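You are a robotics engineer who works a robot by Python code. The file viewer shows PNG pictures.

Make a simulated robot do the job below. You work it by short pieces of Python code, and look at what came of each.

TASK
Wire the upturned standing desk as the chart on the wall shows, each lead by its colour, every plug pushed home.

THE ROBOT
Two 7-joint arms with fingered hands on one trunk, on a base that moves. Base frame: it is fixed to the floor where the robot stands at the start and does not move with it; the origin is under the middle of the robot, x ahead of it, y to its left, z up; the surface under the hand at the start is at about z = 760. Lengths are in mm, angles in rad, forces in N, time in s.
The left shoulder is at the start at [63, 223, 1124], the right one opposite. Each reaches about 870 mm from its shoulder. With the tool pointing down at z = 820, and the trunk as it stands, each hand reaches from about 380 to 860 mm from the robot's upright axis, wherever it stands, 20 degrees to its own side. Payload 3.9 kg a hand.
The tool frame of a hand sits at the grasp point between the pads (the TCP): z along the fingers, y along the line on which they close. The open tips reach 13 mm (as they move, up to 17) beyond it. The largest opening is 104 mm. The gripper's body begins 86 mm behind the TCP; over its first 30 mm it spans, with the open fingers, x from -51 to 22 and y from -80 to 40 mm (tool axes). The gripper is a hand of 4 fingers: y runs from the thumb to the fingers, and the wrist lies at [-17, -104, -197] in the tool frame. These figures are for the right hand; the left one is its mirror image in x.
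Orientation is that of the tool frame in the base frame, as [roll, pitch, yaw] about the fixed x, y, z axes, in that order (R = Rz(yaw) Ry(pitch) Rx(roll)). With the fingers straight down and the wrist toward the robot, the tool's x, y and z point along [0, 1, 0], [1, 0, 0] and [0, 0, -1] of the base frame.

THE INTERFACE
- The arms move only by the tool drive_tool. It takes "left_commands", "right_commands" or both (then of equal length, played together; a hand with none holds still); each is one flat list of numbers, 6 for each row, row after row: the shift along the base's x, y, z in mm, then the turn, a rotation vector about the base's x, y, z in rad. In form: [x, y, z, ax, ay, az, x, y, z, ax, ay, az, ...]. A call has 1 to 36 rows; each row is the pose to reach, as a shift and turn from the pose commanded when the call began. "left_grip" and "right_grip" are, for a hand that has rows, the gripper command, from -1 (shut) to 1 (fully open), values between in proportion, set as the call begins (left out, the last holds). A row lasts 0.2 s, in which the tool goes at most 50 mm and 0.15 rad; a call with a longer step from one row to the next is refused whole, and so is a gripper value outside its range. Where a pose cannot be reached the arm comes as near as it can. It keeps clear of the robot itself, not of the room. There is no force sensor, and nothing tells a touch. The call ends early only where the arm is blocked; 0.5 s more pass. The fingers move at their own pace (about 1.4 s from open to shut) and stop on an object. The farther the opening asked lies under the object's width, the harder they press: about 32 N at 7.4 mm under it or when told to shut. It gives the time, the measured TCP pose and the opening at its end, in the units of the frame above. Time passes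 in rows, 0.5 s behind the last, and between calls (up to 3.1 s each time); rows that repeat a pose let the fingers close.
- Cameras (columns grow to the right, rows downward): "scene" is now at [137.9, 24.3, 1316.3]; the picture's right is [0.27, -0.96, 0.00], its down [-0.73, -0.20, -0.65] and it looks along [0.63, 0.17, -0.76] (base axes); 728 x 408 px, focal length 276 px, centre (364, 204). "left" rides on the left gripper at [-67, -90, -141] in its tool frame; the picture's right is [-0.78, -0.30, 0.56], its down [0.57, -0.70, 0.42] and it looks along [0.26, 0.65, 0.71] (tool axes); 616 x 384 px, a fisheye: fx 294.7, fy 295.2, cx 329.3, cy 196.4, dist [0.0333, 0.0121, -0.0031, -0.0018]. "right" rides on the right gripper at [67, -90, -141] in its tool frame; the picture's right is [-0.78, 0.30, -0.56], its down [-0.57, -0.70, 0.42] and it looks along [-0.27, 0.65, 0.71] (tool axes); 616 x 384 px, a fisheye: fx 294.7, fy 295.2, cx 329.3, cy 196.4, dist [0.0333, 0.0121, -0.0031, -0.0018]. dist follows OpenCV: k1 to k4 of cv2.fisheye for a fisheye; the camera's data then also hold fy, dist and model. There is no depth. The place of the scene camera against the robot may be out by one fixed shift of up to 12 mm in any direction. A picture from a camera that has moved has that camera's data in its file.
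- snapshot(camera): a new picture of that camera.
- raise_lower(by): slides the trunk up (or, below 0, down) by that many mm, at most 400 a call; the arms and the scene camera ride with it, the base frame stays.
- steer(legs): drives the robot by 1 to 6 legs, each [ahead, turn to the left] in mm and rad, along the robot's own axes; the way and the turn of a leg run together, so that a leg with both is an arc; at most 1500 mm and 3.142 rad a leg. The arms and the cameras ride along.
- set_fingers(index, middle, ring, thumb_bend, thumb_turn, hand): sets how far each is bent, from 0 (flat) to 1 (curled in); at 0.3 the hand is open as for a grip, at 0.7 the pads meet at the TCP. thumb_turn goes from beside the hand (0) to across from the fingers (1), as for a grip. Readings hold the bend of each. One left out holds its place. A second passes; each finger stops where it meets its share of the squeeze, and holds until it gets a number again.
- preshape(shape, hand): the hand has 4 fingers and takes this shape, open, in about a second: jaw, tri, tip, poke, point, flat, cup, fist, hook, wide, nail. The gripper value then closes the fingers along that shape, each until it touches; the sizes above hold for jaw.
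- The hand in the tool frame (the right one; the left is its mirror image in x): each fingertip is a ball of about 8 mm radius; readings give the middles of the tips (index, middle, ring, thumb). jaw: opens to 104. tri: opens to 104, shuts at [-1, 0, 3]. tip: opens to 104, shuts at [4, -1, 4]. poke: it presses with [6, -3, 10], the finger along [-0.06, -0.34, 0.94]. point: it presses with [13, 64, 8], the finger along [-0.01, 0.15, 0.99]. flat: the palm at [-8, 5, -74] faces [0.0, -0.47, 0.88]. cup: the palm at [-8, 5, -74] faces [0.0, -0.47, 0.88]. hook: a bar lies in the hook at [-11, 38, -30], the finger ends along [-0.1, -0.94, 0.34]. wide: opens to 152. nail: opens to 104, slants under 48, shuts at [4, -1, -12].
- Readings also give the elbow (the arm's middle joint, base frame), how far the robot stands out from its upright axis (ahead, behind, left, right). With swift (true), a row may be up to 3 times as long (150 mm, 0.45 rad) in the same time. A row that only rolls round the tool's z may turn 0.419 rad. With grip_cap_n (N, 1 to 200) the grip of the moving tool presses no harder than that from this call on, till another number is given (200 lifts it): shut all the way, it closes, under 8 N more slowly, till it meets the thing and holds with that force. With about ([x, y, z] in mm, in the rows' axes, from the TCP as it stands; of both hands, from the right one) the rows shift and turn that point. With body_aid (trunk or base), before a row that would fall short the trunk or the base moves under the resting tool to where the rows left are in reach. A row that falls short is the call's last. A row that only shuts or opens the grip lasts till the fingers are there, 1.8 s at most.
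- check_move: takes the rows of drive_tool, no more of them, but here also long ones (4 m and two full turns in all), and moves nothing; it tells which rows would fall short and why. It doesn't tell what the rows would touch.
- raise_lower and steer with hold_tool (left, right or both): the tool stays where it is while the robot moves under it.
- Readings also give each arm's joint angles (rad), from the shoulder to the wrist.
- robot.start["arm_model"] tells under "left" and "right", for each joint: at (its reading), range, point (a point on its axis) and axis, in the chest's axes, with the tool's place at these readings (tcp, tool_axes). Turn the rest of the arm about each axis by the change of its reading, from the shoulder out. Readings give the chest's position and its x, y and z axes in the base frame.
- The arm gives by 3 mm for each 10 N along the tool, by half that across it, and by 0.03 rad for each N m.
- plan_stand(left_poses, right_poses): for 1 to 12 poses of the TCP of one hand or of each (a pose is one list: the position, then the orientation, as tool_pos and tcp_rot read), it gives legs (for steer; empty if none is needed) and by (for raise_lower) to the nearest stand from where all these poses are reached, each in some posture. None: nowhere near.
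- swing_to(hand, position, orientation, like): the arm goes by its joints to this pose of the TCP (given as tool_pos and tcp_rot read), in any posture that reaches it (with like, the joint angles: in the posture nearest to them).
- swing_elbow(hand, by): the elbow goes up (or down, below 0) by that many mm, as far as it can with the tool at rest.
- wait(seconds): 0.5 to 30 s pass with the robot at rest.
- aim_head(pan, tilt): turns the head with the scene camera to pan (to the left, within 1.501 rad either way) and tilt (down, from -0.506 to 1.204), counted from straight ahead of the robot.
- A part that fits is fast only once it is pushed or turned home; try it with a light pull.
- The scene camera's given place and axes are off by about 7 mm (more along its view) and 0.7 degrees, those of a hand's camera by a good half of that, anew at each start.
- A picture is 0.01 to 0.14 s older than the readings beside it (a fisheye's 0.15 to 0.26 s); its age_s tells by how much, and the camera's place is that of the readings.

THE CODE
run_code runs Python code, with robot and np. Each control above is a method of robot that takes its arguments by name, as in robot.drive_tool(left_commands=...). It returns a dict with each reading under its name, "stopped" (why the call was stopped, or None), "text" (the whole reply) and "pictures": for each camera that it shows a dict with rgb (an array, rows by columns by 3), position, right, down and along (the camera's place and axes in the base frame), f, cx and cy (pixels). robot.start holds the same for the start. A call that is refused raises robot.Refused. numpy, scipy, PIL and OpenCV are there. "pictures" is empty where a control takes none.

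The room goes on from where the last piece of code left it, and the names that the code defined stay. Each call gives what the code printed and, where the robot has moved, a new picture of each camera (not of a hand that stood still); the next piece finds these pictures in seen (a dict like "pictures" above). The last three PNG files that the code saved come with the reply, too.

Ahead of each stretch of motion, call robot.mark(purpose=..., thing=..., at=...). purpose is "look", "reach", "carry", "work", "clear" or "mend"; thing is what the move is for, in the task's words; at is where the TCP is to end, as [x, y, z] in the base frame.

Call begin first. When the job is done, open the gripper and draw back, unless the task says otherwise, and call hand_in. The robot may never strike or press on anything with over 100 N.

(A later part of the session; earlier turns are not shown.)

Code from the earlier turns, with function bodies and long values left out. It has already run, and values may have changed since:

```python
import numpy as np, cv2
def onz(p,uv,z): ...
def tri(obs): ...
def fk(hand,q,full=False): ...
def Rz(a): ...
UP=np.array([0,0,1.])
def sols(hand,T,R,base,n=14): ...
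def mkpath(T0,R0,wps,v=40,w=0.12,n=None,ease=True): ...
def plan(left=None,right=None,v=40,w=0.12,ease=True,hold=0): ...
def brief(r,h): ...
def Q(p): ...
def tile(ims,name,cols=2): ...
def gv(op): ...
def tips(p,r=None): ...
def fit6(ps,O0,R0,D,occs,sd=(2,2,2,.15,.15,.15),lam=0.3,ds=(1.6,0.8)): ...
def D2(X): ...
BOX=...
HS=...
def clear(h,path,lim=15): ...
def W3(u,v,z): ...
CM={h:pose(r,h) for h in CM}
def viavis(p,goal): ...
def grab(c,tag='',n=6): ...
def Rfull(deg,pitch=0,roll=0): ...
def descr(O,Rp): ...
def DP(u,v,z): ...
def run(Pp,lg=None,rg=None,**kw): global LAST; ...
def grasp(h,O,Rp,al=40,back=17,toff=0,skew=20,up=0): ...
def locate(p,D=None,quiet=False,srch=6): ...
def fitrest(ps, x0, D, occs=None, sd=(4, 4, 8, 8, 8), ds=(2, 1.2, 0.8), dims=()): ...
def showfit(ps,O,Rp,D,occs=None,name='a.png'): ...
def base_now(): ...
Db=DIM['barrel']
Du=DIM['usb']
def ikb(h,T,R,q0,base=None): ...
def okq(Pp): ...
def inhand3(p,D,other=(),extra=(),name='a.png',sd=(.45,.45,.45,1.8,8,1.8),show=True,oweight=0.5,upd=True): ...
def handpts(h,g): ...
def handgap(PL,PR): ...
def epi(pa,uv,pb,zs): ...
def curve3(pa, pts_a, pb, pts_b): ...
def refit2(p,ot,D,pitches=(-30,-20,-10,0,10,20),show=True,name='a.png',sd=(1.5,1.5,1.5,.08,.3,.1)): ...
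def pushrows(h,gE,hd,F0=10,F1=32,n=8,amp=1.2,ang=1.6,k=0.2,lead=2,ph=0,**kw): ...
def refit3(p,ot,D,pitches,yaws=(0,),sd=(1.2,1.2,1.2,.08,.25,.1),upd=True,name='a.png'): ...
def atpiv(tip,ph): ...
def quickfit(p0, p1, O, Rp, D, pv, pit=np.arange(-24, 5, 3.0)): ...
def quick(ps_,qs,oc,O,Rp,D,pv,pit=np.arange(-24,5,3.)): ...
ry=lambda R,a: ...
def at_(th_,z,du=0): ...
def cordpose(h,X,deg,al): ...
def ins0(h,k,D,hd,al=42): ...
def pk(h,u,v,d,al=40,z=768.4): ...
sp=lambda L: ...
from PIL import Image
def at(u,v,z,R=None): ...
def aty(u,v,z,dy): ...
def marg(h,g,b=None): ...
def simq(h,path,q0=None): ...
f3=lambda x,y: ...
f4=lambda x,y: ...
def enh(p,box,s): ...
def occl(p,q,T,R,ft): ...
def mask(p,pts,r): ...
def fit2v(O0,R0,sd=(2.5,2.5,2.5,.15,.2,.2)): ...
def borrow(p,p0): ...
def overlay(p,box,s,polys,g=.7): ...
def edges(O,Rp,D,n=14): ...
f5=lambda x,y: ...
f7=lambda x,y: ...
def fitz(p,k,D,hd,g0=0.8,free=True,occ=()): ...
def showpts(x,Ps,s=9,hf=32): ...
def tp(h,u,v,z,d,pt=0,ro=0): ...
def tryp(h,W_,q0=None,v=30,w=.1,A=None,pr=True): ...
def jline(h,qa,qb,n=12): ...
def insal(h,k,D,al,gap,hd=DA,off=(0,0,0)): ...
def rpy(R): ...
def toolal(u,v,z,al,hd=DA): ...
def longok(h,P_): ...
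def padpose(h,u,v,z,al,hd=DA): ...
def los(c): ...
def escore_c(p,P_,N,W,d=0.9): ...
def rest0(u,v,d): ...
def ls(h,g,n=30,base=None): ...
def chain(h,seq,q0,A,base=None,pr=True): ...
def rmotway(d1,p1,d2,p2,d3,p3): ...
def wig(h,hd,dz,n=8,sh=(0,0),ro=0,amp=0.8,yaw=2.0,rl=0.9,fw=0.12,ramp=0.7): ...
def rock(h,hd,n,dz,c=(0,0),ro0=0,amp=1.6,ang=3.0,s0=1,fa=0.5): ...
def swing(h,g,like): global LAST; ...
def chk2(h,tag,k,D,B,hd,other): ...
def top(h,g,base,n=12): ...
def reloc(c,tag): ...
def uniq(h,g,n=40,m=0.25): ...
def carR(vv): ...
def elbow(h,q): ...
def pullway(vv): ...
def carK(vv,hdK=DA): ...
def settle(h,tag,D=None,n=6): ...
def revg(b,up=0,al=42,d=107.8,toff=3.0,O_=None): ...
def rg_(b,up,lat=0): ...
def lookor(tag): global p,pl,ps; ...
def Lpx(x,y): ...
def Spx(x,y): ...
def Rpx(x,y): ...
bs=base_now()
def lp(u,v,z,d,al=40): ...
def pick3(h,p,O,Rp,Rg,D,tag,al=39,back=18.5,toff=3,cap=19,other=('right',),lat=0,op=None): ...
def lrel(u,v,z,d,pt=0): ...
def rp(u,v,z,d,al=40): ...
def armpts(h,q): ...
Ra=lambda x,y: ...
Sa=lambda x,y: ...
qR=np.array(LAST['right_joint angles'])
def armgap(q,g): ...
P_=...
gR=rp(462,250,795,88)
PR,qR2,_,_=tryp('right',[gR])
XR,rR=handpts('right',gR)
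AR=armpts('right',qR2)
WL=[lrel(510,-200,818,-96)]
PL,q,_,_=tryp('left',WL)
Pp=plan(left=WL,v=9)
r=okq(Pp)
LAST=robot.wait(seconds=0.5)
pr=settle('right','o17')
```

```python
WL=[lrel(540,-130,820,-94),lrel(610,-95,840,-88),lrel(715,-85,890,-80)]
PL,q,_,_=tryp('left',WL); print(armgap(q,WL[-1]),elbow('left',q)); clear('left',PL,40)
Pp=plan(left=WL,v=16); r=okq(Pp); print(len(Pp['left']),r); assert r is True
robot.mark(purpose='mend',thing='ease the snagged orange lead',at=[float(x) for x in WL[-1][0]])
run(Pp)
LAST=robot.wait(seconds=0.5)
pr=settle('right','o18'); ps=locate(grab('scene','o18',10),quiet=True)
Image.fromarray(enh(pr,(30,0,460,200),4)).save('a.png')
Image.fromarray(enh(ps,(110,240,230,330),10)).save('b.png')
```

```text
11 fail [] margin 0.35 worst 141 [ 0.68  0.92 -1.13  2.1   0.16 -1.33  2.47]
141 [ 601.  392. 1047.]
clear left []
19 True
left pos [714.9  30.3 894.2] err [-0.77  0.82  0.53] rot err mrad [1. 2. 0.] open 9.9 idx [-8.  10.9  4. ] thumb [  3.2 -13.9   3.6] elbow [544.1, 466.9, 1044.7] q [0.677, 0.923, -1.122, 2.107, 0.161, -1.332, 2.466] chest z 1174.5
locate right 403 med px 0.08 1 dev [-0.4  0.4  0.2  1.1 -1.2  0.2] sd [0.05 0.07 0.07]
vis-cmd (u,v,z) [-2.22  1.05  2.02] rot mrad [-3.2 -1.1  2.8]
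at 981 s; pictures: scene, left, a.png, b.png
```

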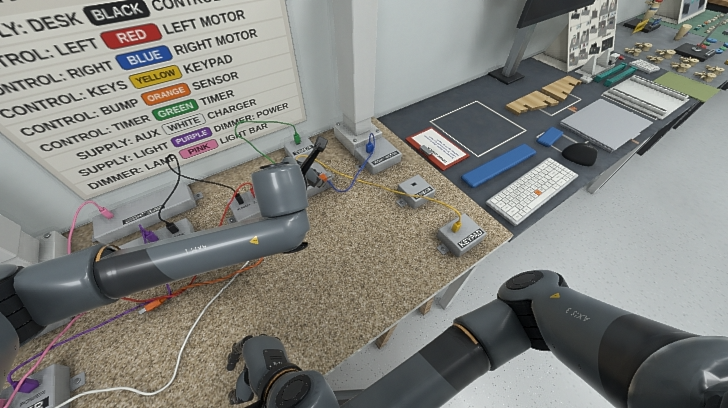

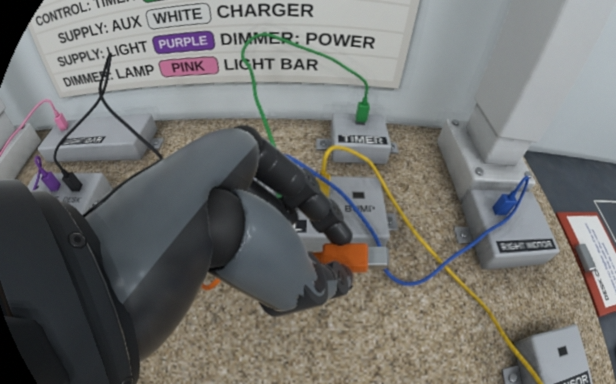

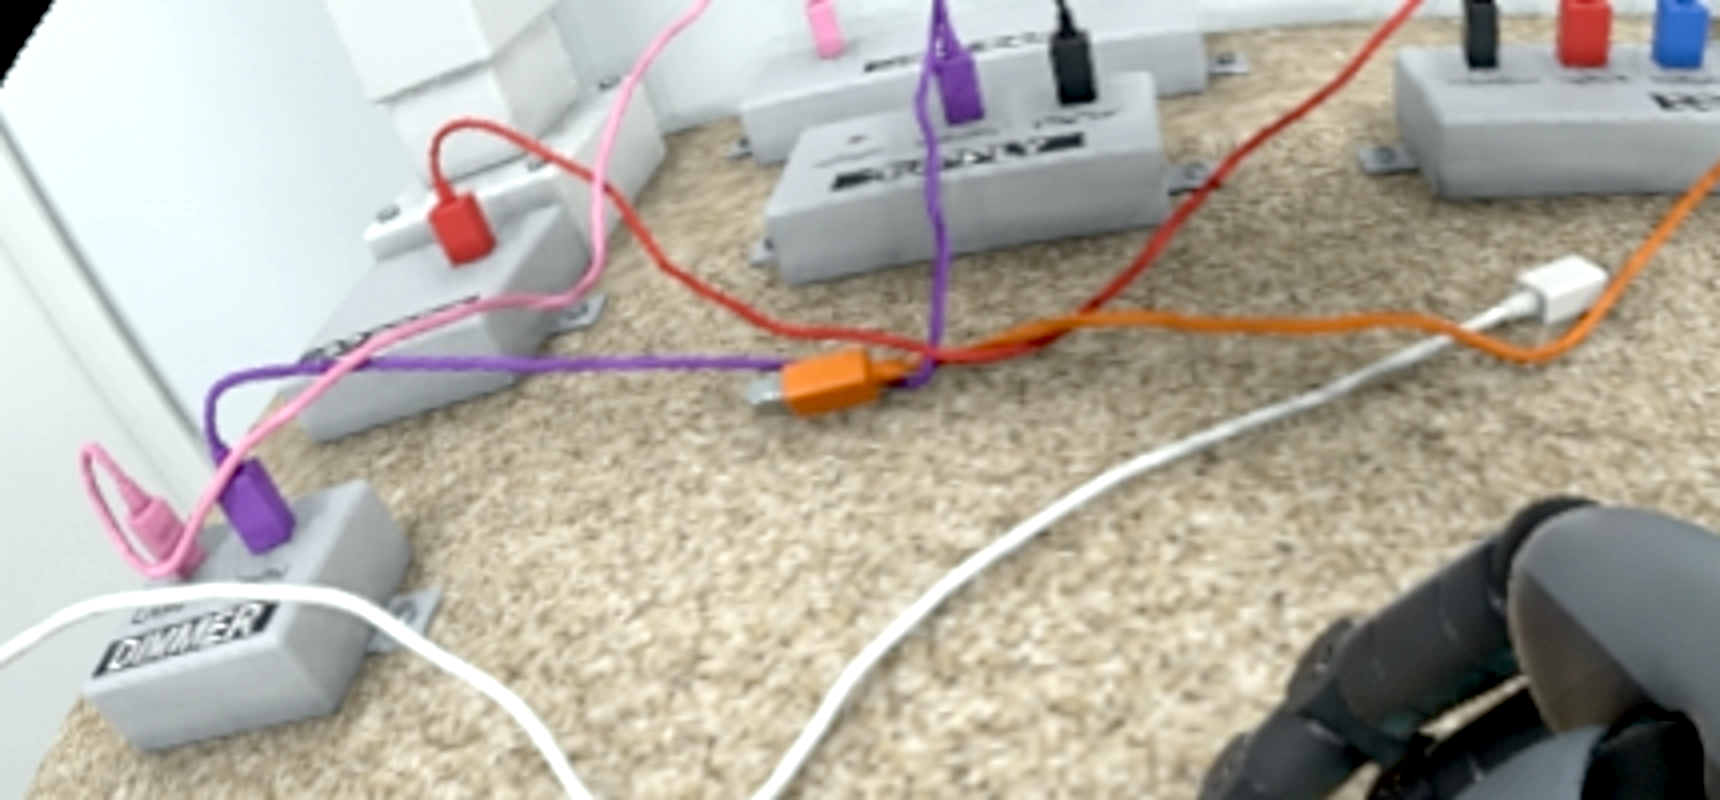

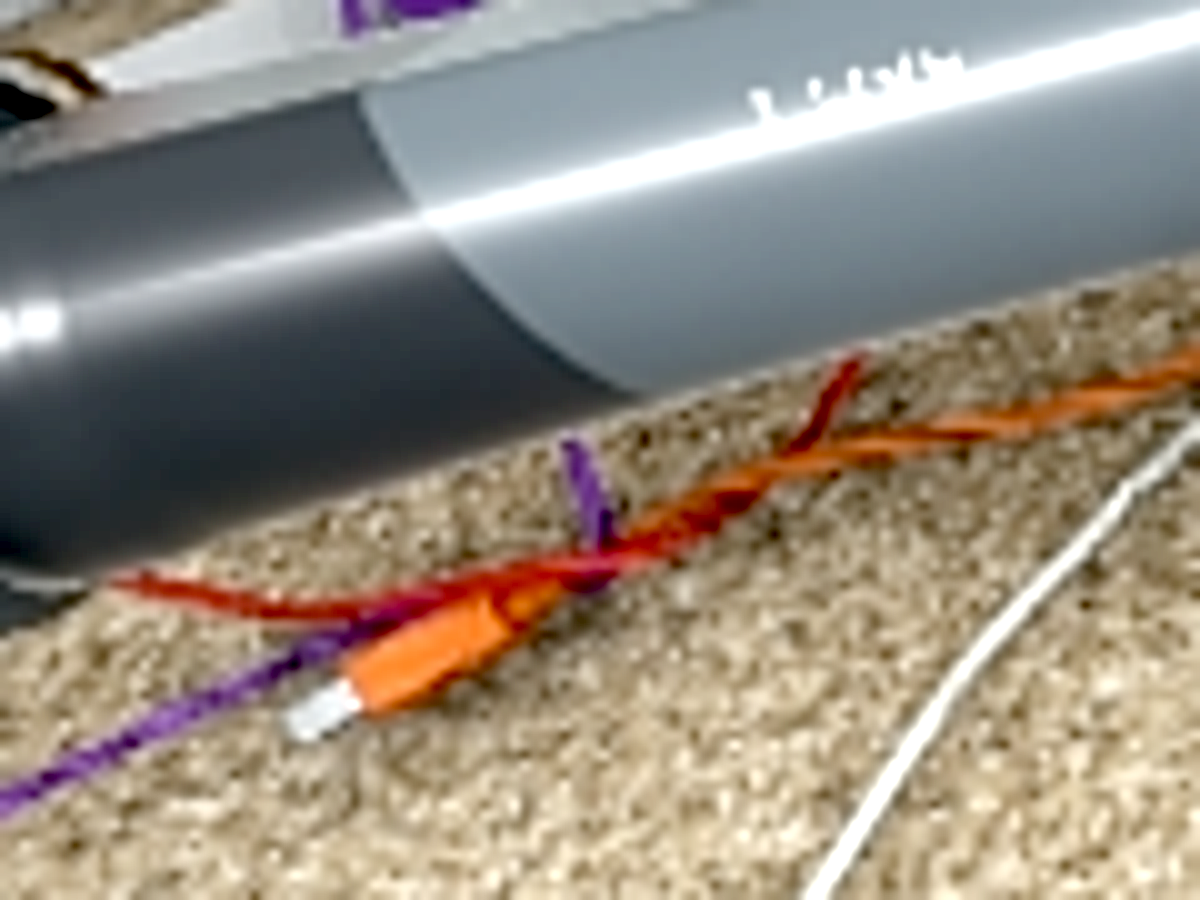

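```python
pr18,ps18=pr,ps
for nm,a,b in [('tongue tip',(752,400),(292,730)),('face',(795,390),(358,688)),('rear',(868,376),(497,615))]:
    X,e=tri([(Q(pr),Ra(*a)),(Q(ps),Sa(*b))]); print(nm,D2(X).round(1),e)
    if nm=='face': Xf=X
    if nm=='rear': Xr=X
a=Xf-Xr; a/=np.linalg.norm(a); d0=np.degrees(np.arctan2(a[1],a[0])); pt0=np.degrees(np.arcsin(-a[2])); print(d0,pt0)
best=[]
for ro in (-70,-45,-20,0,20,45,70,90):
    O_,R_,sc=fit6([pr,ps],Xf,Rfull(d0,pt0,ro),Du,[None]*2,sd=(3,3,3,.3,.2,.2)); best.append((sc,ro,O_,R_))
print([(b[1],round(b[0],1)) for b in best])
sc,ro,OFO,OFR=max(best,key=lambda b:b[0]); descr(OFO,OFR); showfit([pr,ps],OFO,OFR,Du)
print('low leg'); low=curve3(ps,[Sa(*x) for x in [(10,797),(150,720),(270,665),(370,622)]],pr,[Ra(*x) for x in [(300,368),(450,365),(600,364),(700,364),(780,366),(850,372)]])
print('LIGHT leg'); lg_=curve3(ps,[Sa(*x) for x in [(572,445),(598,510),(600,575)]],pr,[Ra(*x) for x in [(932,180),(940,250),(937,330),(928,370),(905,383)]])
print('red'); rd=curve3(ps,[Sa(*x) for x in [(120,580),(280,610),(430,595),(560,565),(700,520),(830,400)]],pr,[Ra(*x) for x in [(620,205),(665,265),(780,330),(880,340),(960,356),(1050,335),(1130,275),(1220,180)]])
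```

```text
tongue tip [691.5 376.7 772.8] [array([-0.4,  0. ]), array([ 0.3, -0.2])]
face [693.6 363.4 772.2] [array([-1.2,  0. ]), array([ 0.9, -0.4])]
rear [694.3 338.  771.7] [array([-0.5, -0. ]), array([ 0.3, -0.1])]
98.89832189978654 -1.0901837494768991
[(-70, np.float64(60.1)), (-45, np.float64(62.0)), (-20, np.float64(61.7)), (0, np.float64(61.1)), (20, np.float64(59.7)), (45, np.float64(64.8)), (70, np.float64(64.8)), (90, np.float64(64.0))]
O [640.74 449.03 772.45] desk [692.79 363.61 772.45] dir 100.8 pitch(nose down) -1.6 roll 59.2
low leg
[110.55 319.25] [691.9 413.1 795.9] t 2.2 0.3
[124.55 311.55] [701.2 394.7 784.9] t 2.9 0.2
[136.55 306.05] [705.4 377.  777.3] t 3.7 0.0
[146.55 301.75] [708.5 361.7 770.6] t 4.3 0.2
LIGHT leg
[166.75 284.05] [711.1 311.1 791.2] t 1.4 0.0
[169.35 290.55] [697.9 311.9 784.2] t 1.9 0.0
[169.55 297.05] [646.6 294.4 836.6] t 0.8 0.0
red
[121.55 297.55] [727.7 390.7 796.4] t 1.4 0.0
[137.55 300.55] [707.2 367.6 790.4] t 1.9 0.1
[152.55 299.05] [695.8 343.2 787.3] t 2.6 0.4
[165.55 296.05] [691.4 321.6 781.8] t 3.3 0.2
[179.55 291.55] [688.6 297.2 777.1] t 4.3 0.3
[192.55 279.55] [699.3 266.8 779.9] t 5.4 0.2
at 981 s; pictures: a.png
```

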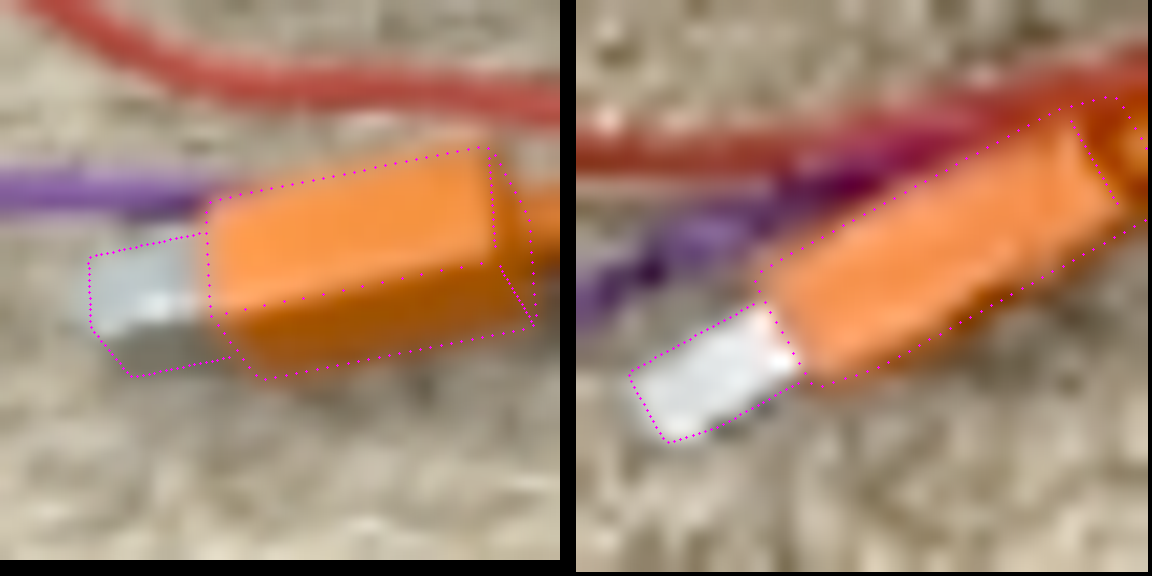

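```python
def armpts2(h,q,b):
    B_=Rz(np.radians(b[2])); pts=fk(h,np.array(q),True)[2]@B_.T+[b[0],b[1],b[3]]
    return np.array([pts[1]+f*(pts[3]-pts[1]) for f in (.5,.75)]+[pts[3]+f*(pts[5]-pts[3]) for f in np.linspace(0,1,7)])
def gap2(qL,gL,qR,gR,b):
    AL,AR=armpts2('left',qL,b),armpts2('right',qR,b); XL,rL=handpts('left',gL); XR,rR=handpts('right',gR)
    PL_=np.r_[AL,XL]; RL=np.r_[[65,65,62,55,50,48,46,46,46],np.minimum(rL,72)]; PR_=np.r_[AR,XR]; RR=np.r_[[65,65,62,55,50,48,46,46,46],np.minimum(rR,72)]
    return round((np.linalg.norm(PL_[:,None]-PR_[None],axis=2)-RL[:,None]-RR[None]).min())
def elb(h,q,b): return D2(armpts2(h,q,b)[2]).round()
def rpp(u,v,z,d,al,ro=0): return grasp('right',DP(u,v,z),Rfull(d,0,ro),al,0,0,14)
for hd_ in (-23.9,0):
    b=(bs[0],bs[1],hd_,bs[3]) if hd_<-20 else (bs[0],bs[1],hd_,bs[3])
    print('heading',hd_)
    Ls=[]
    for d in (-70,-100,-125):
        g=lrel(780,-148,995,d); S=[x for x in sols('left',*g,b,60) if x[2]>0.2]; S.sort(key=lambda x:-x[1][2])
        if S: print(' L',d,S[0][0].round(2),D2(S[0][1]).round(),round(S[0][2],2)); Ls.append((S[0][0],g))
    for nm,g in [('pinch al15',rpp(676,334,818,122,15)),('pinch al25',rpp(676,334,818,122,25)),('place al15',rpp(732,378,790,95,15)),('place al25',rpp(732,378,790,95,25))]:
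        S=[x for x in sols('right',*g,b,30) if x[2]>0.1]; S.sort(key=lambda x:-x[2])
        if S: print(' R',nm,S[0][0].round(2),D2(S[0][1]).round(),round(S[0][2],2),'gaps',[gap2(q,gl,S[0][0],g,b) for q,gl in Ls])
        else: print(' R',nm,'none')
```

```text
heading -23.9
 L -70 [ 2.17  0.69 -2.25  1.6  -1.84  0.81 -0.38] [ 582.  217. 1369.] 0.32
 L -100 [ 1.7   1.08 -1.75  1.58 -1.9   0.6  -1.26] [ 639.  328. 1276.] 0.82
 L -125 [ 1.64  1.09 -1.79  1.71  1.49 -0.35  1.39] [ 642.  336. 1262.] 0.77
 R pinch al15 none
 R pinch al25 [ 1.41 -0.24 -1.69  1.18  0.9  -0.6   1.5 ] [ 411.  -56. 1103.] 0.16 gaps [71, 108, 114]
 R place al15 none
 R place al25 none
heading 0
 L -70 [ 2.17  0.13 -2.14  1.11 -1.49  0.67 -0.73] [ 508.  223. 1326.] 0.43
 L -100 [ 2.09  0.29 -2.28  1.42  0.9  -0.15  2.76] [ 535.  272. 1321.] 0.25
 L -125 [ 1.71  0.33 -1.62  1.08  2.02 -0.51  0.81] [ 569.  301. 1230.] 0.73
 R pinch al15 [ 1.45  0.25 -1.79  1.6   0.63 -0.85  1.93] [ 518.  -70. 1141.] 0.65 gaps [-17, 51, 80]
 R pinch al25 [ 1.36  0.3  -1.52  1.33 -2.17  0.69 -1.72] [ 514.  -88. 1126.] 0.7 gaps [-13, 53, 85]
 R place al15 [ 1.38 -0.14 -1.75  1.07  0.74 -1.07  2.14] [ 491.   32. 1100.] 0.27 gaps [34, 87, 88]
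 R place al25 [ 1.19 -0.03 -1.61  1.17  0.48 -1.01  2.17] [ 485.   -8. 1060.] 0.37 gaps [43, 100, 118]
at 981 s; pictures: none, as the robot has not moved
```

```python
pl=settle('left','o18'); O,Rp=inhand3(pl,Du,sd=(1,1,1,4,8,4)); descr(O,Rp); print([((t-O)@Rp).round(1) for t in tips(pl,pl['r'])[::3]])
X=onz(Q(pr18),Ra(1600,280),770); W1O,W1R=fitrest([pr18],[X[0],X[1],-55,0,0],Db)
for (u,v,d) in [(600,-20,-10),(600,-20,10),(620,-60,-10),(580,0,0),(600,-60,-25)]:
    gl=tp('left',u,v,769,d,0,0); P_,q,f,mm=tryp('left',[tp('left',660,-60,830,(d-80)/2,0,6),(gl[0]+UP*15,gl[1]),gl],pr=False)
    gr=grasp('right',DP(u,v,768.4),Rfull(d-8),39,18.5,3,14); S=sorted(sols('right',*gr,bs,40),key=lambda x:-x[2])[:2]
    print((u,v,d),'left',f,round(mm,2),q.round(2),elbow('left',q),'| right',[(x[0].round(2).tolist(),round(x[2],2)) for x in S])
```

```text
locate left 163 med px 0.04 2 dev [ 0.1  1.3 -0.5  1.1  0.1  1.7] sd [0.16 0.15 0.14]
vis-cmd (u,v,z) [-1.65 -0.46  1.21] rot mrad [0.2 2.8 1.3]
starts [(54.9, -2.9), (54.9, -2.9), (56.8, -2.3)] pivot shift [-1.49 -0.33 -0.5 ] turn [ 5.46 -2.27 -1.75]
O [717.59   7.52 891.23] desk [712.69 -84.1  891.23] dir -82.2 pitch(nose down) -1.7 roll 17.3
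[array([-15.9,  13.3,   1.1]), array([-18.1, -13.6,   5. ])]
O [689.59 192.9  768.96] desk [708.57 103.35 768.96] dir -52.9 pitch(nose down) 3.1 roll 6.9
score 55.1 {}
(600, -20, -10) left [7, 8, 9, 10] 0.1 [-0.11 -0.26 -0.72  1.65 -0.83 -1.83  2.9 ] [293. 244. 902.] | right [([1.64, -0.09, -2.0, 1.26, -1.8, 1.56, 0.57], np.float64(0.31)), ([1.73, -0.14, -2.08, 1.25, -1.68, 1.47, 0.58], np.float64(0.26))]
(600, -20, 10) left [7, 8, 9, 10, 13, 14, 15, 16, 17, 18] 0.1 [-0.02 -0.3  -0.55  1.44 -0.92 -1.91  2.9 ] [312. 223. 905.] | right [([1.73, 0.03, -2.19, 1.88, 1.07, -1.43, -2.28], np.float64(0.38)), ([1.89, -0.11, -2.17, 1.5, -1.81, 1.25, 0.57], np.float64(0.29))]
(620, -60, -10) left [7, 8, 9, 10, 13, 14] 0.1 [ 0.04 -0.3  -0.65  1.48 -0.79 -1.82  2.9 ] [321. 214. 908.] | right [([1.51, 0.09, -2.0, 1.64, 1.15, -1.65, -2.32], np.float64(0.36)), ([1.3, 0.15, -1.86, 1.62, 0.94, -1.81, -2.42], np.float64(0.19))]
(580, 0, 0) left [7, 8, 9, 14, 15, 16] 0.1 [-0.21 -0.3  -0.7   1.63 -0.95 -1.85  2.9 ] [267. 245. 907.] | right [([1.6, -0.01, -2.06, 1.8, 1.15, -1.62, -2.22], np.float64(0.38)), ([1.5, 0.0, -1.86, 1.45, -2.1, 1.69, 0.53], np.float64(0.32))]
(600, -60, -25) left [8, 9, 10] 0.1 [ 0.09 -0.01 -0.89  1.71 -0.5  -1.87  2.9 ] [370. 273. 891.] | right [([1.65, -0.1, -2.07, 1.11, -1.59, 1.55, 0.61], np.float64(0.3)), ([1.8, -0.14, -2.16, 1.51, 1.69, -1.43, -2.17], np.float64(0.26))]
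at 981 s; pictures: a.png
```

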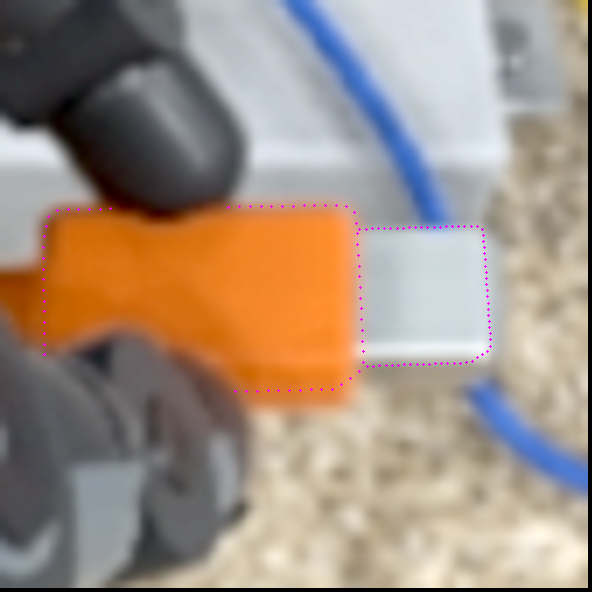

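```python
for (u,v,d) in [(560,-40,-150),(560,-40,-170),(540,-60,-185),(520,-40,-170),(580,-80,-165)]:
    gl=tp('left',u,v,769,d,0,6); P_,q,f,mm=tryp('left',[tp('left',640,-60,830,(d-80)/2,0,10),(gl[0]+UP*15,gl[1]),gl],pr=False)
    print((u,v,d),'left',f,round(mm,2),q.round(2),elbow('left',q))
    for dd in (0,15):
        gr=grasp('right',DP(u,v,768.4),Rfull(d+dd),39,18.5,3,14); S=sorted(sols('right',*gr,bs,40),key=lambda x:-x[2])[:3]
        print('      right',dd,[(x[0].round(2).tolist(),float(round(x[2],2))) for x in S])
```

```text
(560, -40, -150) left [] 0.36 [ 0.93  1.1  -1.55  2.04  0.98 -0.46  1.24] [ 624.  403. 1114.]
      right 0 []
      right 15 []
(560, -40, -170) left [] 0.37 [ 1.1   1.   -1.56  1.87  1.67 -0.56  0.45] [ 640.  357. 1131.]
      right 0 [([1.03, 0.04, -0.89, 0.72, 1.58, -1.74, -0.92], 0.27), ([1.02, 0.03, -0.87, 0.73, 1.55, -1.74, -0.92], 0.26), ([0.98, -0.01, -0.73, 0.72, 1.4, -1.8, -0.93], 0.21)]
      right 15 []
(540, -60, -185) left [] 0.38 [ 1.1   0.83 -1.48  1.71  1.83 -0.75  0.14] [ 640.  313. 1112.]
      right 0 [([1.15, 0.43, -1.37, 1.11, 2.14, -1.34, -0.74], 0.67), ([1.06, 0.42, -1.23, 1.12, 2.0, -1.4, -0.7], 0.61), ([1.08, 0.38, -1.48, 0.74, -0.92, 1.41, 2.06], 0.6)]
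      right 15 [([1.29, 0.2, -2.01, 0.57, -0.46, 1.49, 1.76], 0.52), ([1.24, 0.25, -1.47, 0.89, 2.2, -1.5, -0.97], 0.51), ([1.18, 0.2, -1.66, 0.51, -0.83, 1.57, 1.83], 0.44)]
(520, -40, -170) left [] 0.37 [ 1.1   1.01 -1.62  1.99  1.46 -0.5   0.66] [ 640.  360. 1131.]
      right 0 [([1.22, 0.34, -1.48, 1.09, 2.18, -1.42, -0.87], 0.59), ([1.19, 0.34, -1.43, 1.1, 2.13, -1.44, -0.86], 0.57), ([1.19, 0.34, -1.43, 1.1, 2.13, -1.44, -0.86], 0.57)]
      right 15 [([1.21, 0.19, -1.43, 0.96, 2.05, -1.61, -1.03], 0.4), ([1.22, 0.13, -1.71, 0.56, -0.89, 1.63, 1.73], 0.38), ([1.17, 0.19, -1.36, 0.97, 1.98, -1.64, -1.01], 0.37)]
(580, -80, -165) left [] 0.37 [ 1.11  0.9  -1.54  1.76  1.64 -0.55  0.55] [ 642.  331. 1122.]
      right 0 []
      right 15 []
at 981 s; pictures: none, as the robot has not moved
```

```python
def lpp(u,v,z,d,al,ro=0): return grasp('left',DP(u,v,z),Rfull(d,0,ro),al,0,0,14)
gLay=tp('left',685,-85,771,-92,0,12); print(D2(gLay[0])); clear('left',[gLay],15)
P_,qLay,f,mm=tryp('left',[(gLay[0]+UP*15,gLay[1]),gLay])
for al in (25,15,5):
  for d in (-80,-95):
    print('al',al,'d',d)
    gP=lpp(693,356,775,d,al)
    chain('left',[('up',[(gLay[0]+UP*60,gLay[1])]),('over',[lp(690,150,860,-110),lpp(680,330,850,-105,(40+al)/2),lpp(672,376,820,d,al)]),('in',[lpp(672,376,789,d,al),lpp(693,376,788,d,al),gP]),('hop',[lpp(698,356,789,d-5,al-25),lpp(730,360,789,d-15,al-25)]),('dn',[lpp(730,360,775,d-15,al)])],qLay,gLay)
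    print('   ',[(k,D2(gP[0]+gP[1]@np.array(HS[k][0],float)).round().tolist()) for k in ('idxDIP','idxPIP','midPIP','ringPIP','ringDIP')])
```

```text
[688.31 -63.8  775.33]
clear left [(11.7, ('ringPIP', 'desk'), 0), (12.4, ('idxDIP', 'desk'), 0)]
6 fail [] margin 0.43 worst 114 [ 0.59  0.87 -1.24  1.9   0.09 -1.02  2.41]
al 25 d -80
   up 4 fail 0 margin 0.46 128 [ 0.65  0.94 -1.19  2.05  0.21 -1.12  2.37]
   over 20 fail 10 margin 0.10 175 [-1.05  0.88  0.69  2.41 -0.93 -0.01  2.9 ]
   in 5 fail 2 margin 0.10 108 [-0.93  0.94  0.09  2.22  0.22 -0.61  1.58]
   hop 8 fail 0 margin 0.21 117 [-0.77  1.21  0.    2.22  0.18 -0.88  1.41]
   dn 6 fail 0 margin 0.27 98 [-0.89  1.23  0.1   2.08  0.59 -0.37  1.32]
    [('idxDIP', [721.0, 364.0, 787.0]), ('idxPIP', [729.0, 376.0, 810.0]), ('midPIP', [715.0, 392.0, 799.0]), ('ringPIP', [702.0, 413.0, 797.0]), ('ringDIP', [675.0, 405.0, 802.0])]
al 25 d -95
   up 4 fail 0 margin 0.46 128 [ 0.65  0.94 -1.19  2.05  0.21 -1.12  2.37]
   over 18 fail 7 margin 0.10 106 [-0.35 -0.07  1.01  2.1  -2.3   1.47  2.9 ]
   in 5 fail 0 margin 0.13 93 [-0.3  -0.1   0.95  1.99 -2.38  1.35  2.85]
   hop 8 fail 0 margin 0.14 93 [-0.3   0.02  0.79  2.06 -2.59  1.27  2.67]
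   dn 6 fail 0 margin 0.32 70 [-0.18  0.12  0.94  1.74 -2.29  1.47  2.67]
    [('idxDIP', [722.0, 356.0, 787.0]), ('idxPIP', [733.0, 366.0, 810.0]), ('midPIP', [723.0, 385.0, 799.0]), ('ringPIP', [717.0, 409.0, 797.0]), ('ringDIP', [688.0, 408.0, 802.0])]
al 15 d -80
   up 4 fail 0 margin 0.46 128 [ 0.65  0.94 -1.19  2.05  0.21 -1.12  2.37]
   over 20 fail 8 margin 0.10 91 [-0.23 -0.3   1.07  2.34 -2.71  1.4   2.9 ]
   in 5 fail 5 margin 0.10 106 [-0.24 -0.3   0.97  2.22 -2.76  1.25  2.9 ]
   hop 8 fail 8 margin 0.10 109 [-0.35 -0.07  0.66  2.24 -2.76  1.2   2.9 ]
   dn 6 fail 2 margin 0.10 86 [-0.24 -0.05  0.9   1.99 -2.56  1.3   2.88]
    [('idxDIP', [721.0, 362.0, 788.0]), ('idxPIP', [729.0, 370.0, 813.0]), ('midPIP', [715.0, 387.0, 805.0]), ('ringPIP', [702.0, 409.0, 807.0]), ('ringDIP', [675.0, 399.0, 810.0])]
al 15 d -95
   up 4 fail 0 margin 0.46 128 [ 0.65  0.94 -1.19  2.05  0.21 -1.12  2.37]
   over 18 fail 3 margin 0.10 84 [-0.36 -0.12  0.97  2.21 -2.46  1.42  2.87]
   in 5 fail 0 margin 0.15 103 [-0.32 -0.16  0.9   2.1  -2.55  1.3   2.84]
   hop 8 fail 3 margin 0.10 105 [-0.44  0.14  0.63  2.14 -2.71  1.13  2.83]
   dn 6 fail 0 margin 0.18 87 [-0.33  0.2   0.77  1.85 -2.29  1.28  2.77]
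    [('idxDIP', [722.0, 354.0, 788.0]), ('idxPIP', [731.0, 360.0, 813.0]), ('midPIP', [722.0, 380.0, 805.0]), ('ringPIP', [716.0, 405.0, 807.0]), ('ringDIP', [687.0, 402.0, 810.0])]
al 5 d -80
   up 4 fail 0 margin 0.46 128 [ 0.65  0.94 -1.19  2.05  0.21 -1.12  2.37]
   over 21 fail 6 margin 0.10 80 [-0.32 -0.3   0.91  2.41 -2.76  1.33  2.9 ]
   in 5 fail 5 margin 0.10 120 [-0.31 -0.3   0.83  2.29 -2.76  1.19  2.9 ]
   hop 8 fail 8 margin 0.10 122 [-0.4  -0.08  0.56  2.33 -2.76  1.16  2.9 ]
   dn 6 fail 5 margin 0.10 95 [-0.28 -0.07  0.81  2.09 -2.74  1.24  2.9 ]
    [('idxDIP', [721.0, 359.0, 788.0]), ('idxPIP', [729.0, 363.0, 814.0]), ('midPIP', [715.0, 382.0, 809.0]), ('ringPIP', [703.0, 402.0, 815.0]), ('ringDIP', [675.0, 392.0, 817.0])]
al 5 d -95
   up 4 fail 0 margin 0.46 128 [ 0.65  0.94 -1.19  2.05  0.21 -1.12  2.37]
   over 19 fail 2 margin 0.10 81 [-0.38 -0.19  0.91  2.32 -2.65  1.37  2.82]
   in 5 fail 0 margin 0.13 107 [-0.34 -0.23  0.84  2.2  -2.74  1.24  2.81]
   hop 8 fail 8 margin 0.10 109 [-0.5   0.17  0.52  2.22 -2.76  1.05  2.9 ]
   dn 6 fail 1 margin 0.10 97 [-0.42  0.24  0.67  1.96 -2.41  1.16  2.84]
    [('idxDIP', [721.0, 352.0, 788.0]), ('idxPIP', [730.0, 354.0, 814.0]), ('midPIP', [721.0, 375.0, 809.0]), ('ringPIP', [714.0, 398.0, 815.0]), ('ringDIP', [685.0, 396.0, 817.0])]
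at 981 s; pictures: none, as the robot has not moved
```

```python
for dz in (90,140):
    b=(bs[0],bs[1],bs[2],bs[3]+dz); print('dz',dz)
    qa,ok=ikb('left',*gLay,qLay,b); qr,ok2=ikb('right',*CM['right'],np.array(LAST['right_joint angles']),b); print(ok,qa.round(2),ok2,qr.round(2))
    for al,d in ((20,-85),(10,-85)):
        gP=lpp(693,356,775,d,al)
        chain('left',[('up',[(gLay[0]+UP*60,gLay[1])]),('over',[lp(680,150,850,-100),lpp(665,330,840,-95,(40+al)/2),lpp(672,376,815,d,al)]),('in',[lpp(672,376,789,d,al),lpp(693,376,788,d,al),gP]),('hop',[lpp(698,356,789,d-5,al-25),lpp(730,360,789,d-15,al-25)]),('dn',[lpp(730,360,775,d-15,al)])],qa,gLay,b)
    gW=grasp('left',W1O,W1R,39,18.5,3,14)
    for nm,g in [('W1',gW),('BUMP',ins0('left','BUMP',Du,7)),('TIMER',ins0('left','TIMER',Du,7)),('AUX',ins0('left','AUX',Db,20))]:
        S=sorted(sols('left',*g,b,25),key=lambda x:-x[2])[:1]; print('  ',nm,[(x[0].round(2).tolist(),float(round(x[2],2))) for x in S])
```

```text
dz 90
True [ 0.51  0.72 -1.3   1.6  -0.08 -0.84  2.5 ] True [ 0.58  0.27 -1.91  1.75 -0.39 -0.99  2.46]
   up 4 fail 0 margin 0.52 128 [ 0.56  0.82 -1.27  1.8   0.03 -0.96  2.44]
   over 18 fail 0 margin 0.10 148 [-0.89  1.59 -0.31  1.96 -0.66 -0.42  2.88]
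   in 4 fail 0 margin 0.17 116 [-0.55  1.46 -0.6   1.86 -0.54 -0.44  2.7 ]
   hop 8 fail 0 margin 0.37 125 [-0.19  1.56 -0.89  1.96 -0.2  -0.74  2.05]
   dn 6 fail 0 margin 0.52 106 [-0.51  1.37 -0.47  1.65 -0.58 -0.08  2.47]
   up 4 fail 0 margin 0.52 128 [ 0.56  0.82 -1.27  1.8   0.03 -0.96  2.44]
   over 18 fail 0 margin 0.10 167 [-0.69  1.7  -0.54  2.09 -0.38 -0.66  2.62]
   in 4 fail 0 margin 0.45 140 [-0.45  1.47 -0.7   1.97 -0.29 -0.68  2.38]
   hop 8 fail 0 margin 0.44 145 [-0.17  1.46 -0.89  1.99 -0.17 -0.98  1.85]
   dn 6 fail 0 margin 0.54 124 [-0.4   1.48 -0.66  1.79 -0.36 -0.36  2.27]
   W1 [([-0.28, 0.36, -0.58, 1.72, -0.77, -1.06, 2.41], 0.59)]
   BUMP [([0.66, 0.56, -1.19, 1.15, -0.61, -0.5, 0.92], 0.96)]
   TIMER []
   AUX [([0.02, 1.53, -0.98, 1.52, -1.55, -0.54, 2.22], 0.78)]
dz 140
True [ 0.48  0.62 -1.32  1.39 -0.18 -0.73  2.57] True [ 0.53  0.23 -1.93  1.56 -0.48 -0.88  2.54]
   up 4 fail 0 margin 0.46 128 [ 0.52  0.74 -1.3   1.63 -0.06 -0.86  2.49]
   over 18 fail 0 margin 0.10 148 [-0.63  1.44 -0.56  1.82 -0.72 -0.41  2.84]
   in 4 fail 0 margin 0.18 116 [-0.42  1.31 -0.72  1.68 -0.65 -0.4   2.72]
   hop 8 fail 0 margin 0.35 125 [-0.09  1.42 -1.03  1.79 -0.29 -0.71  2.1 ]
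   dn 6 fail 0 margin 0.49 106 [-0.41  1.18 -0.52  1.47 -0.74 -0.02  2.5 ]
   up 4 fail 0 margin 0.46 128 [ 0.52  0.74 -1.3   1.63 -0.06 -0.86  2.49]
   over 18 fail 0 margin 0.10 167 [-0.43  1.54 -0.81  1.94 -0.44 -0.66  2.59]
   in 4 fail 0 margin 0.43 140 [-0.28  1.36 -0.89  1.79 -0.39 -0.65  2.46]
   hop 8 fail 0 margin 0.61 145 [-0.04  1.35 -1.07  1.82 -0.24 -0.94  1.93]
   dn 6 fail 0 margin 0.62 125 [-0.25  1.35 -0.82  1.61 -0.53 -0.32  2.39]
   W1 [([-0.35, 0.04, -0.33, 1.5, -1.03, -0.77, 2.34], 0.44)]
   BUMP [([0.63, 0.43, -1.12, 0.89, -0.94, -0.38, 1.17], 0.83)]
   TIMER []
   AUX [([-0.35, 0.42, 0.2, 1.35, -1.09, 0.34, 0.56], 0.8)]
at 981 s; pictures: none, as the robot has not moved
```

```python
gLay=viavis(pl,tp('left',688,-85,770.8,-90,0,12))
robot.mark(purpose='mend',thing='lay the orange plug down, to free its snagged other end',at=[float(x) for x in gLay[0]])
Pp=plan(left=[(gLay[0]+UP*12,gLay[1]),gLay],v=20); r=okq(Pp); assert r is True,r
run(Pp)
gUp=(gLay[0]+W3(0,8,45),gLay[1])
run({'left':[gLay,gLay,gLay]+mkpath(*gLay,[gUp],14,.1)},lg=gv(26))
r=robot.raise_lower(by=90,hold_tool='right'); LAST=r; print(r['stopped']); brief(r,'left'); brief(r,'right')
bs=base_now(); print(bs)
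```

```text
left pos [695.5  24.5 773.1] err [ 0.87 -1.09 -0.82] rot err mrad [-2. -2. -2.] open 9.9 idx [-8.  10.9  4. ] thumb [  3.2 -13.9   3.6] elbow [523.4, 465.3, 1014.4] q [0.579, 0.846, -1.239, 1.878, 0.072, -1.035, 2.435] chest z 1176.4
left pos [694.4  32.7 819.6] err [ 0.79 -0.83  0.68] rot err mrad [-2. -2. -1.] open 28.5 idx [-9.2 20.7  3.3] thumb [ -0.9 -23.2   4.1] elbow [534.3, 478.9, 1032.6] q [0.611, 0.932, -1.201, 2.018, 0.157, -1.108, 2.407] chest z 1177.4
None
left pos [693.6  33.8 909. ] err [-0.01  0.27 90.08] rot err mrad [-2. -2. -2.] open 28.5 idx [-9.2 20.7  3.3] thumb [ -0.9 -23.2   4.1] elbow [532.3, 477.3, 1124.7] q [0.621, 0.937, -1.213, 2.018, 0.159, -1.103, 2.417] chest z 1265.9
right pos [426.8 301.7 794.1] err [ 0.74  0.18 -1.08] rot err mrad [-5. -0.  4.] open 29.0 idx [ 8.9 21.5  4.1] thumb [  0.  -23.    2.6] elbow [256.6, -145.5, 1024.6] q [0.59, 0.265, -1.906, 1.754, -0.387, -0.997, 2.454] chest z 1265.9
(147.3, 186.4, np.float64(-23.892340056955327), 1265.9)
at 988 s; pictures: scene, left
```

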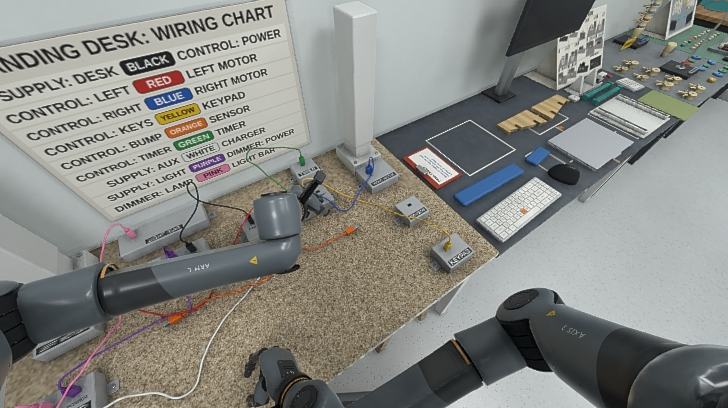

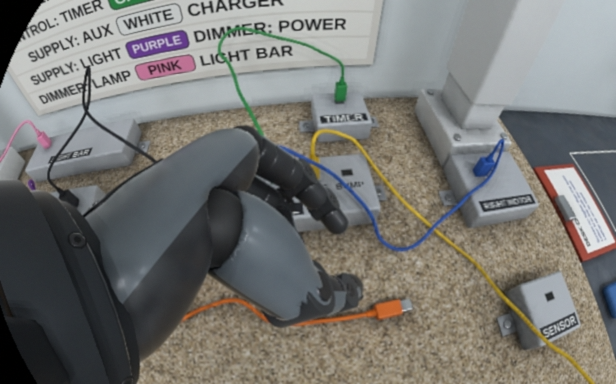

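```python
CM['left']=(CM['left'][0]+UP*90,CM['left'][1])
dP=-86; alP=10
WL=[lpp(675,150,890,-105,22),lpp(660,320,860,-98,12),lpp(668,378,822,dP,alP)]
P_,q,f,mm=tryp('left',WL); BOX['pLIGHT']=(700,800,300,320,762,860); BOX['pink']=(640,800,470,520,762,870); clear('left',P_,40); del BOX['pLIGHT'],BOX['pink']
print(handgap(P_,[CM['right']]*len(P_)))
Pp=plan(left=WL,v=32); r=okq(Pp); print(len(Pp['left']),r)
if r is True:
    robot.mark(purpose='mend',thing='the snagged orange plug',at=[float(x) for x in lpp(693,356,775,dP,alP)[0]])
    run(Pp,lg=gv(24)); LAST=robot.wait(seconds=0.5)
    pl=settle('left','o19'); pr=settle('right','o19')
    tile([enh(pl,(200,130,500,384),3),enh(pr,(130,10,370,150),4)],'a.png',2); print([D2(t).round(1) for t in tips(pl,pl['r'])])
```

```text
17 fail [] margin 0.14 worst 172 [ 0.02  1.87 -1.33  2.13 -0.5  -0.67  2.86]
clear left [(4.9, ('idxDIP', 'pLIGHT'), 13), (24.0, ('idxPIP', 'pLIGHT'), 13), (24.7, ('midPIP', 'pLIGHT'), 12), (30.9, ('ringPIP', 'pLIGHT'), 11), (33.5, ('ringPIP', 'pink'), 16), (34.0, ('palm2', 'pink'), 16)]
125
16 True
left pos [614.7 465.2 824.4] err [ 0.78  0.5  -0.45] rot err mrad [-0. -3.  1.] open 25.6 idx [-9.5 19.   3.9] thumb [  0.9 -22.    2.9] elbow [423.4, 622.6, 1325.8] q [-0.045, 1.866, -1.264, 2.124, -0.504, -0.667, 2.859] chest z 1266.5
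locate left 161 med px 0.1 1 dev [-0.2  0.3 -1.2 -0.9  1.6 -0.3] sd [0.08 0.11 0.1 ]
vis-cmd (u,v,z) [-0.99  0.15  0.76] rot mrad [-0.9 -1.8  1.2]
locate right 373 med px 0.08 1 dev [-0.2 -0.7  0.5  2.4 -1.3  0.8] sd [0.05 0.07 0.07]
vis-cmd (u,v,z) [-1.97  1.25  1.74] rot mrad [-3.3 -1.1  2.7]
[array([687.7, 376.4, 823.2]), array([661.3, 401.1, 869.1]), array([654.2, 419.4, 873.4]), array([645.5, 379. , 822.9])]
at 992 s; pictures: scene, left, a.png
```

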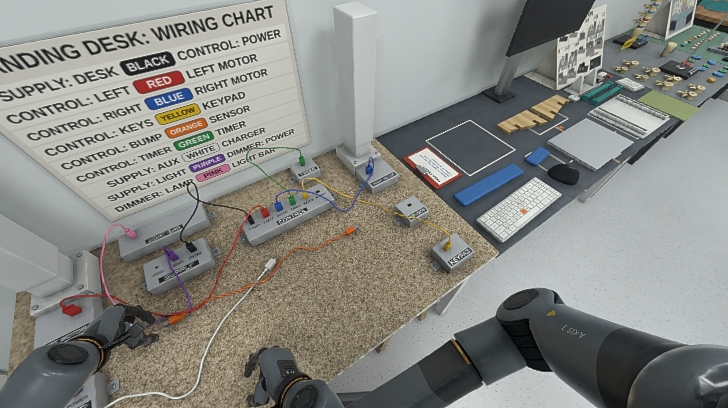

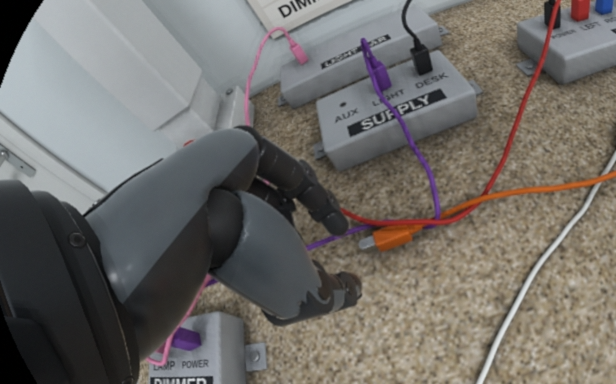

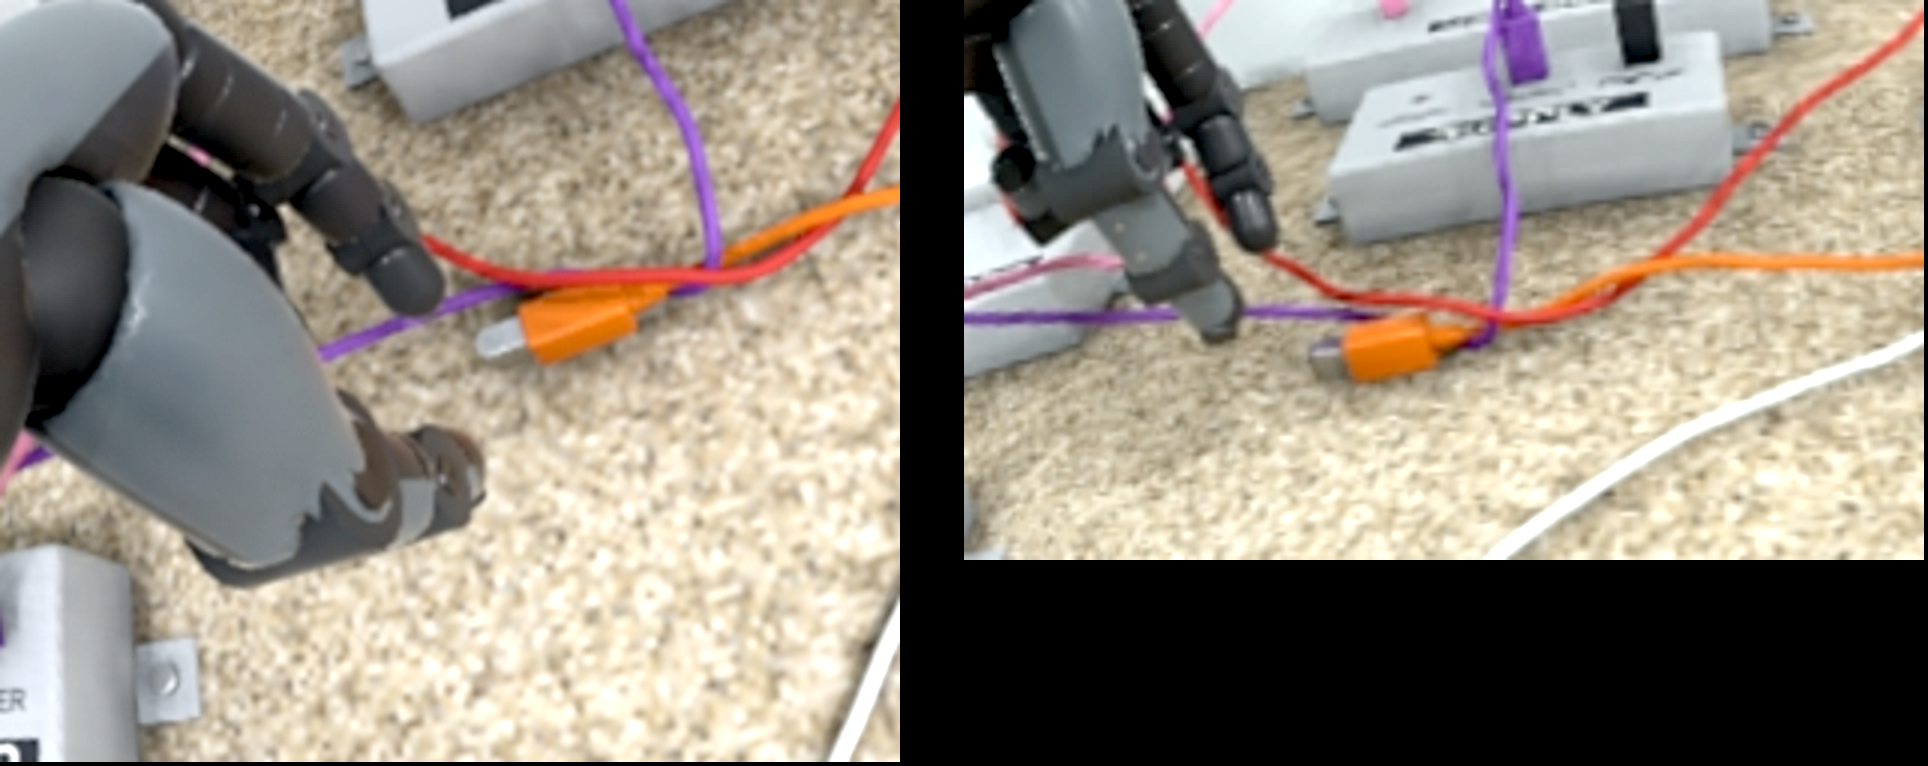

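```python
best=[]
for ro in (45,60,75,90,105):
    O_,R_,sc=fit6([pl,pr],OFO,Rfull(102,0,ro),Du,[None]*2,sd=(4,4,3,.2,.2,.2)); best.append((sc,ro,O_,R_))
print([(b[1],round(float(b[0]),1)) for b in best])
sc,ro,OFO,OFR=max(best,key=lambda b:b[0]); descr(OFO,OFR); showfit([pl,pr],OFO,OFR,Du)
La=lambda x,y: np.array([200+x/3-.33,130+y/3-.33]); Rb=lambda x,y: np.array([130+(x-964)/4-.375,10+y/4-.375])
print('low leg'); low=curve3(pl,[La(*x) for x in [(330,352),(400,325),(460,300),(515,288)]],pr,[Rb(*x) for x in [(1000,320),(1150,316),(1250,313),(1330,315),(1380,317),(1440,330)]])
print('LIGHT leg'); lg_=curve3(pl,[La(*x) for x in [(622,10),(680,105),(702,190),(712,255),(690,290)]],pr,[Rb(*x) for x in [(1490,60),(1500,130),(1508,200),(1502,280),(1492,330),(1470,343)]])
print('red'); rd=curve3(pl,[La(*x) for x in [(430,243),(480,266),(540,279),(620,274),(720,277),(800,243),(880,150)]],pr,[Rb(*x) for x in [(1190,175),(1270,258),(1340,295),(1420,300),(1510,318),(1600,298),(1680,240),(1770,135)]])
```

```text
[(45, 50.5), (60, 52.3), (75, 53.4), (90, 54.5), (105, 53.3)]
O [641.49 451.14 770.49] desk [693.8  365.61 770.49] dir 99.9 pitch(nose down) -2.3 roll 86.9
low leg
[309.67 247.  ] [694.  410.3 797.2] t 1.5 0.4
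[333. 238.] [699.  393.2 790.1] t 2.1 0.3
[353.   229.67] [704.5 378.6 782.5] t 2.7 0.3
[371.34 225.67] [704.7 364.3 778.4] t 3.4 0.1
LIGHT leg
[407. 133.] [752.6 311.8 810.2] t 1.1 0.1
[426.34 164.67] [722.3 308.2 803.1] t 1.9 0.0
[433.67 193.  ] [705.4 310.5 790.3] t 2.7 0.0
[437.   214.67] [692.9 313.7 780.3] t 3.4 0.0
[429.67 226.34] [691.1 321.6 769.9] t 4.5 0.0
red
[343.   210.67] [720.9 381.7 788.4] t 1.5 0.0
[359.67 218.34] [709.6 370.1 786.8] t 1.9 0.0
[379.67 222.67] [699.6 355.9 787.2] t 2.3 0.0
[406.34 221.  ] [694.4 336.8 784.9] t 3.0 0.4
[439.67 222.  ] [686.8 313.9 779.5] t 3.8 0.6
[466.34 210.67] [688.7 291.9 777.6] t 4.6 0.0
[493.   179.67] [702.  263.9 782.4] t 5.7 0.6
at 992 s; pictures: a.png
```

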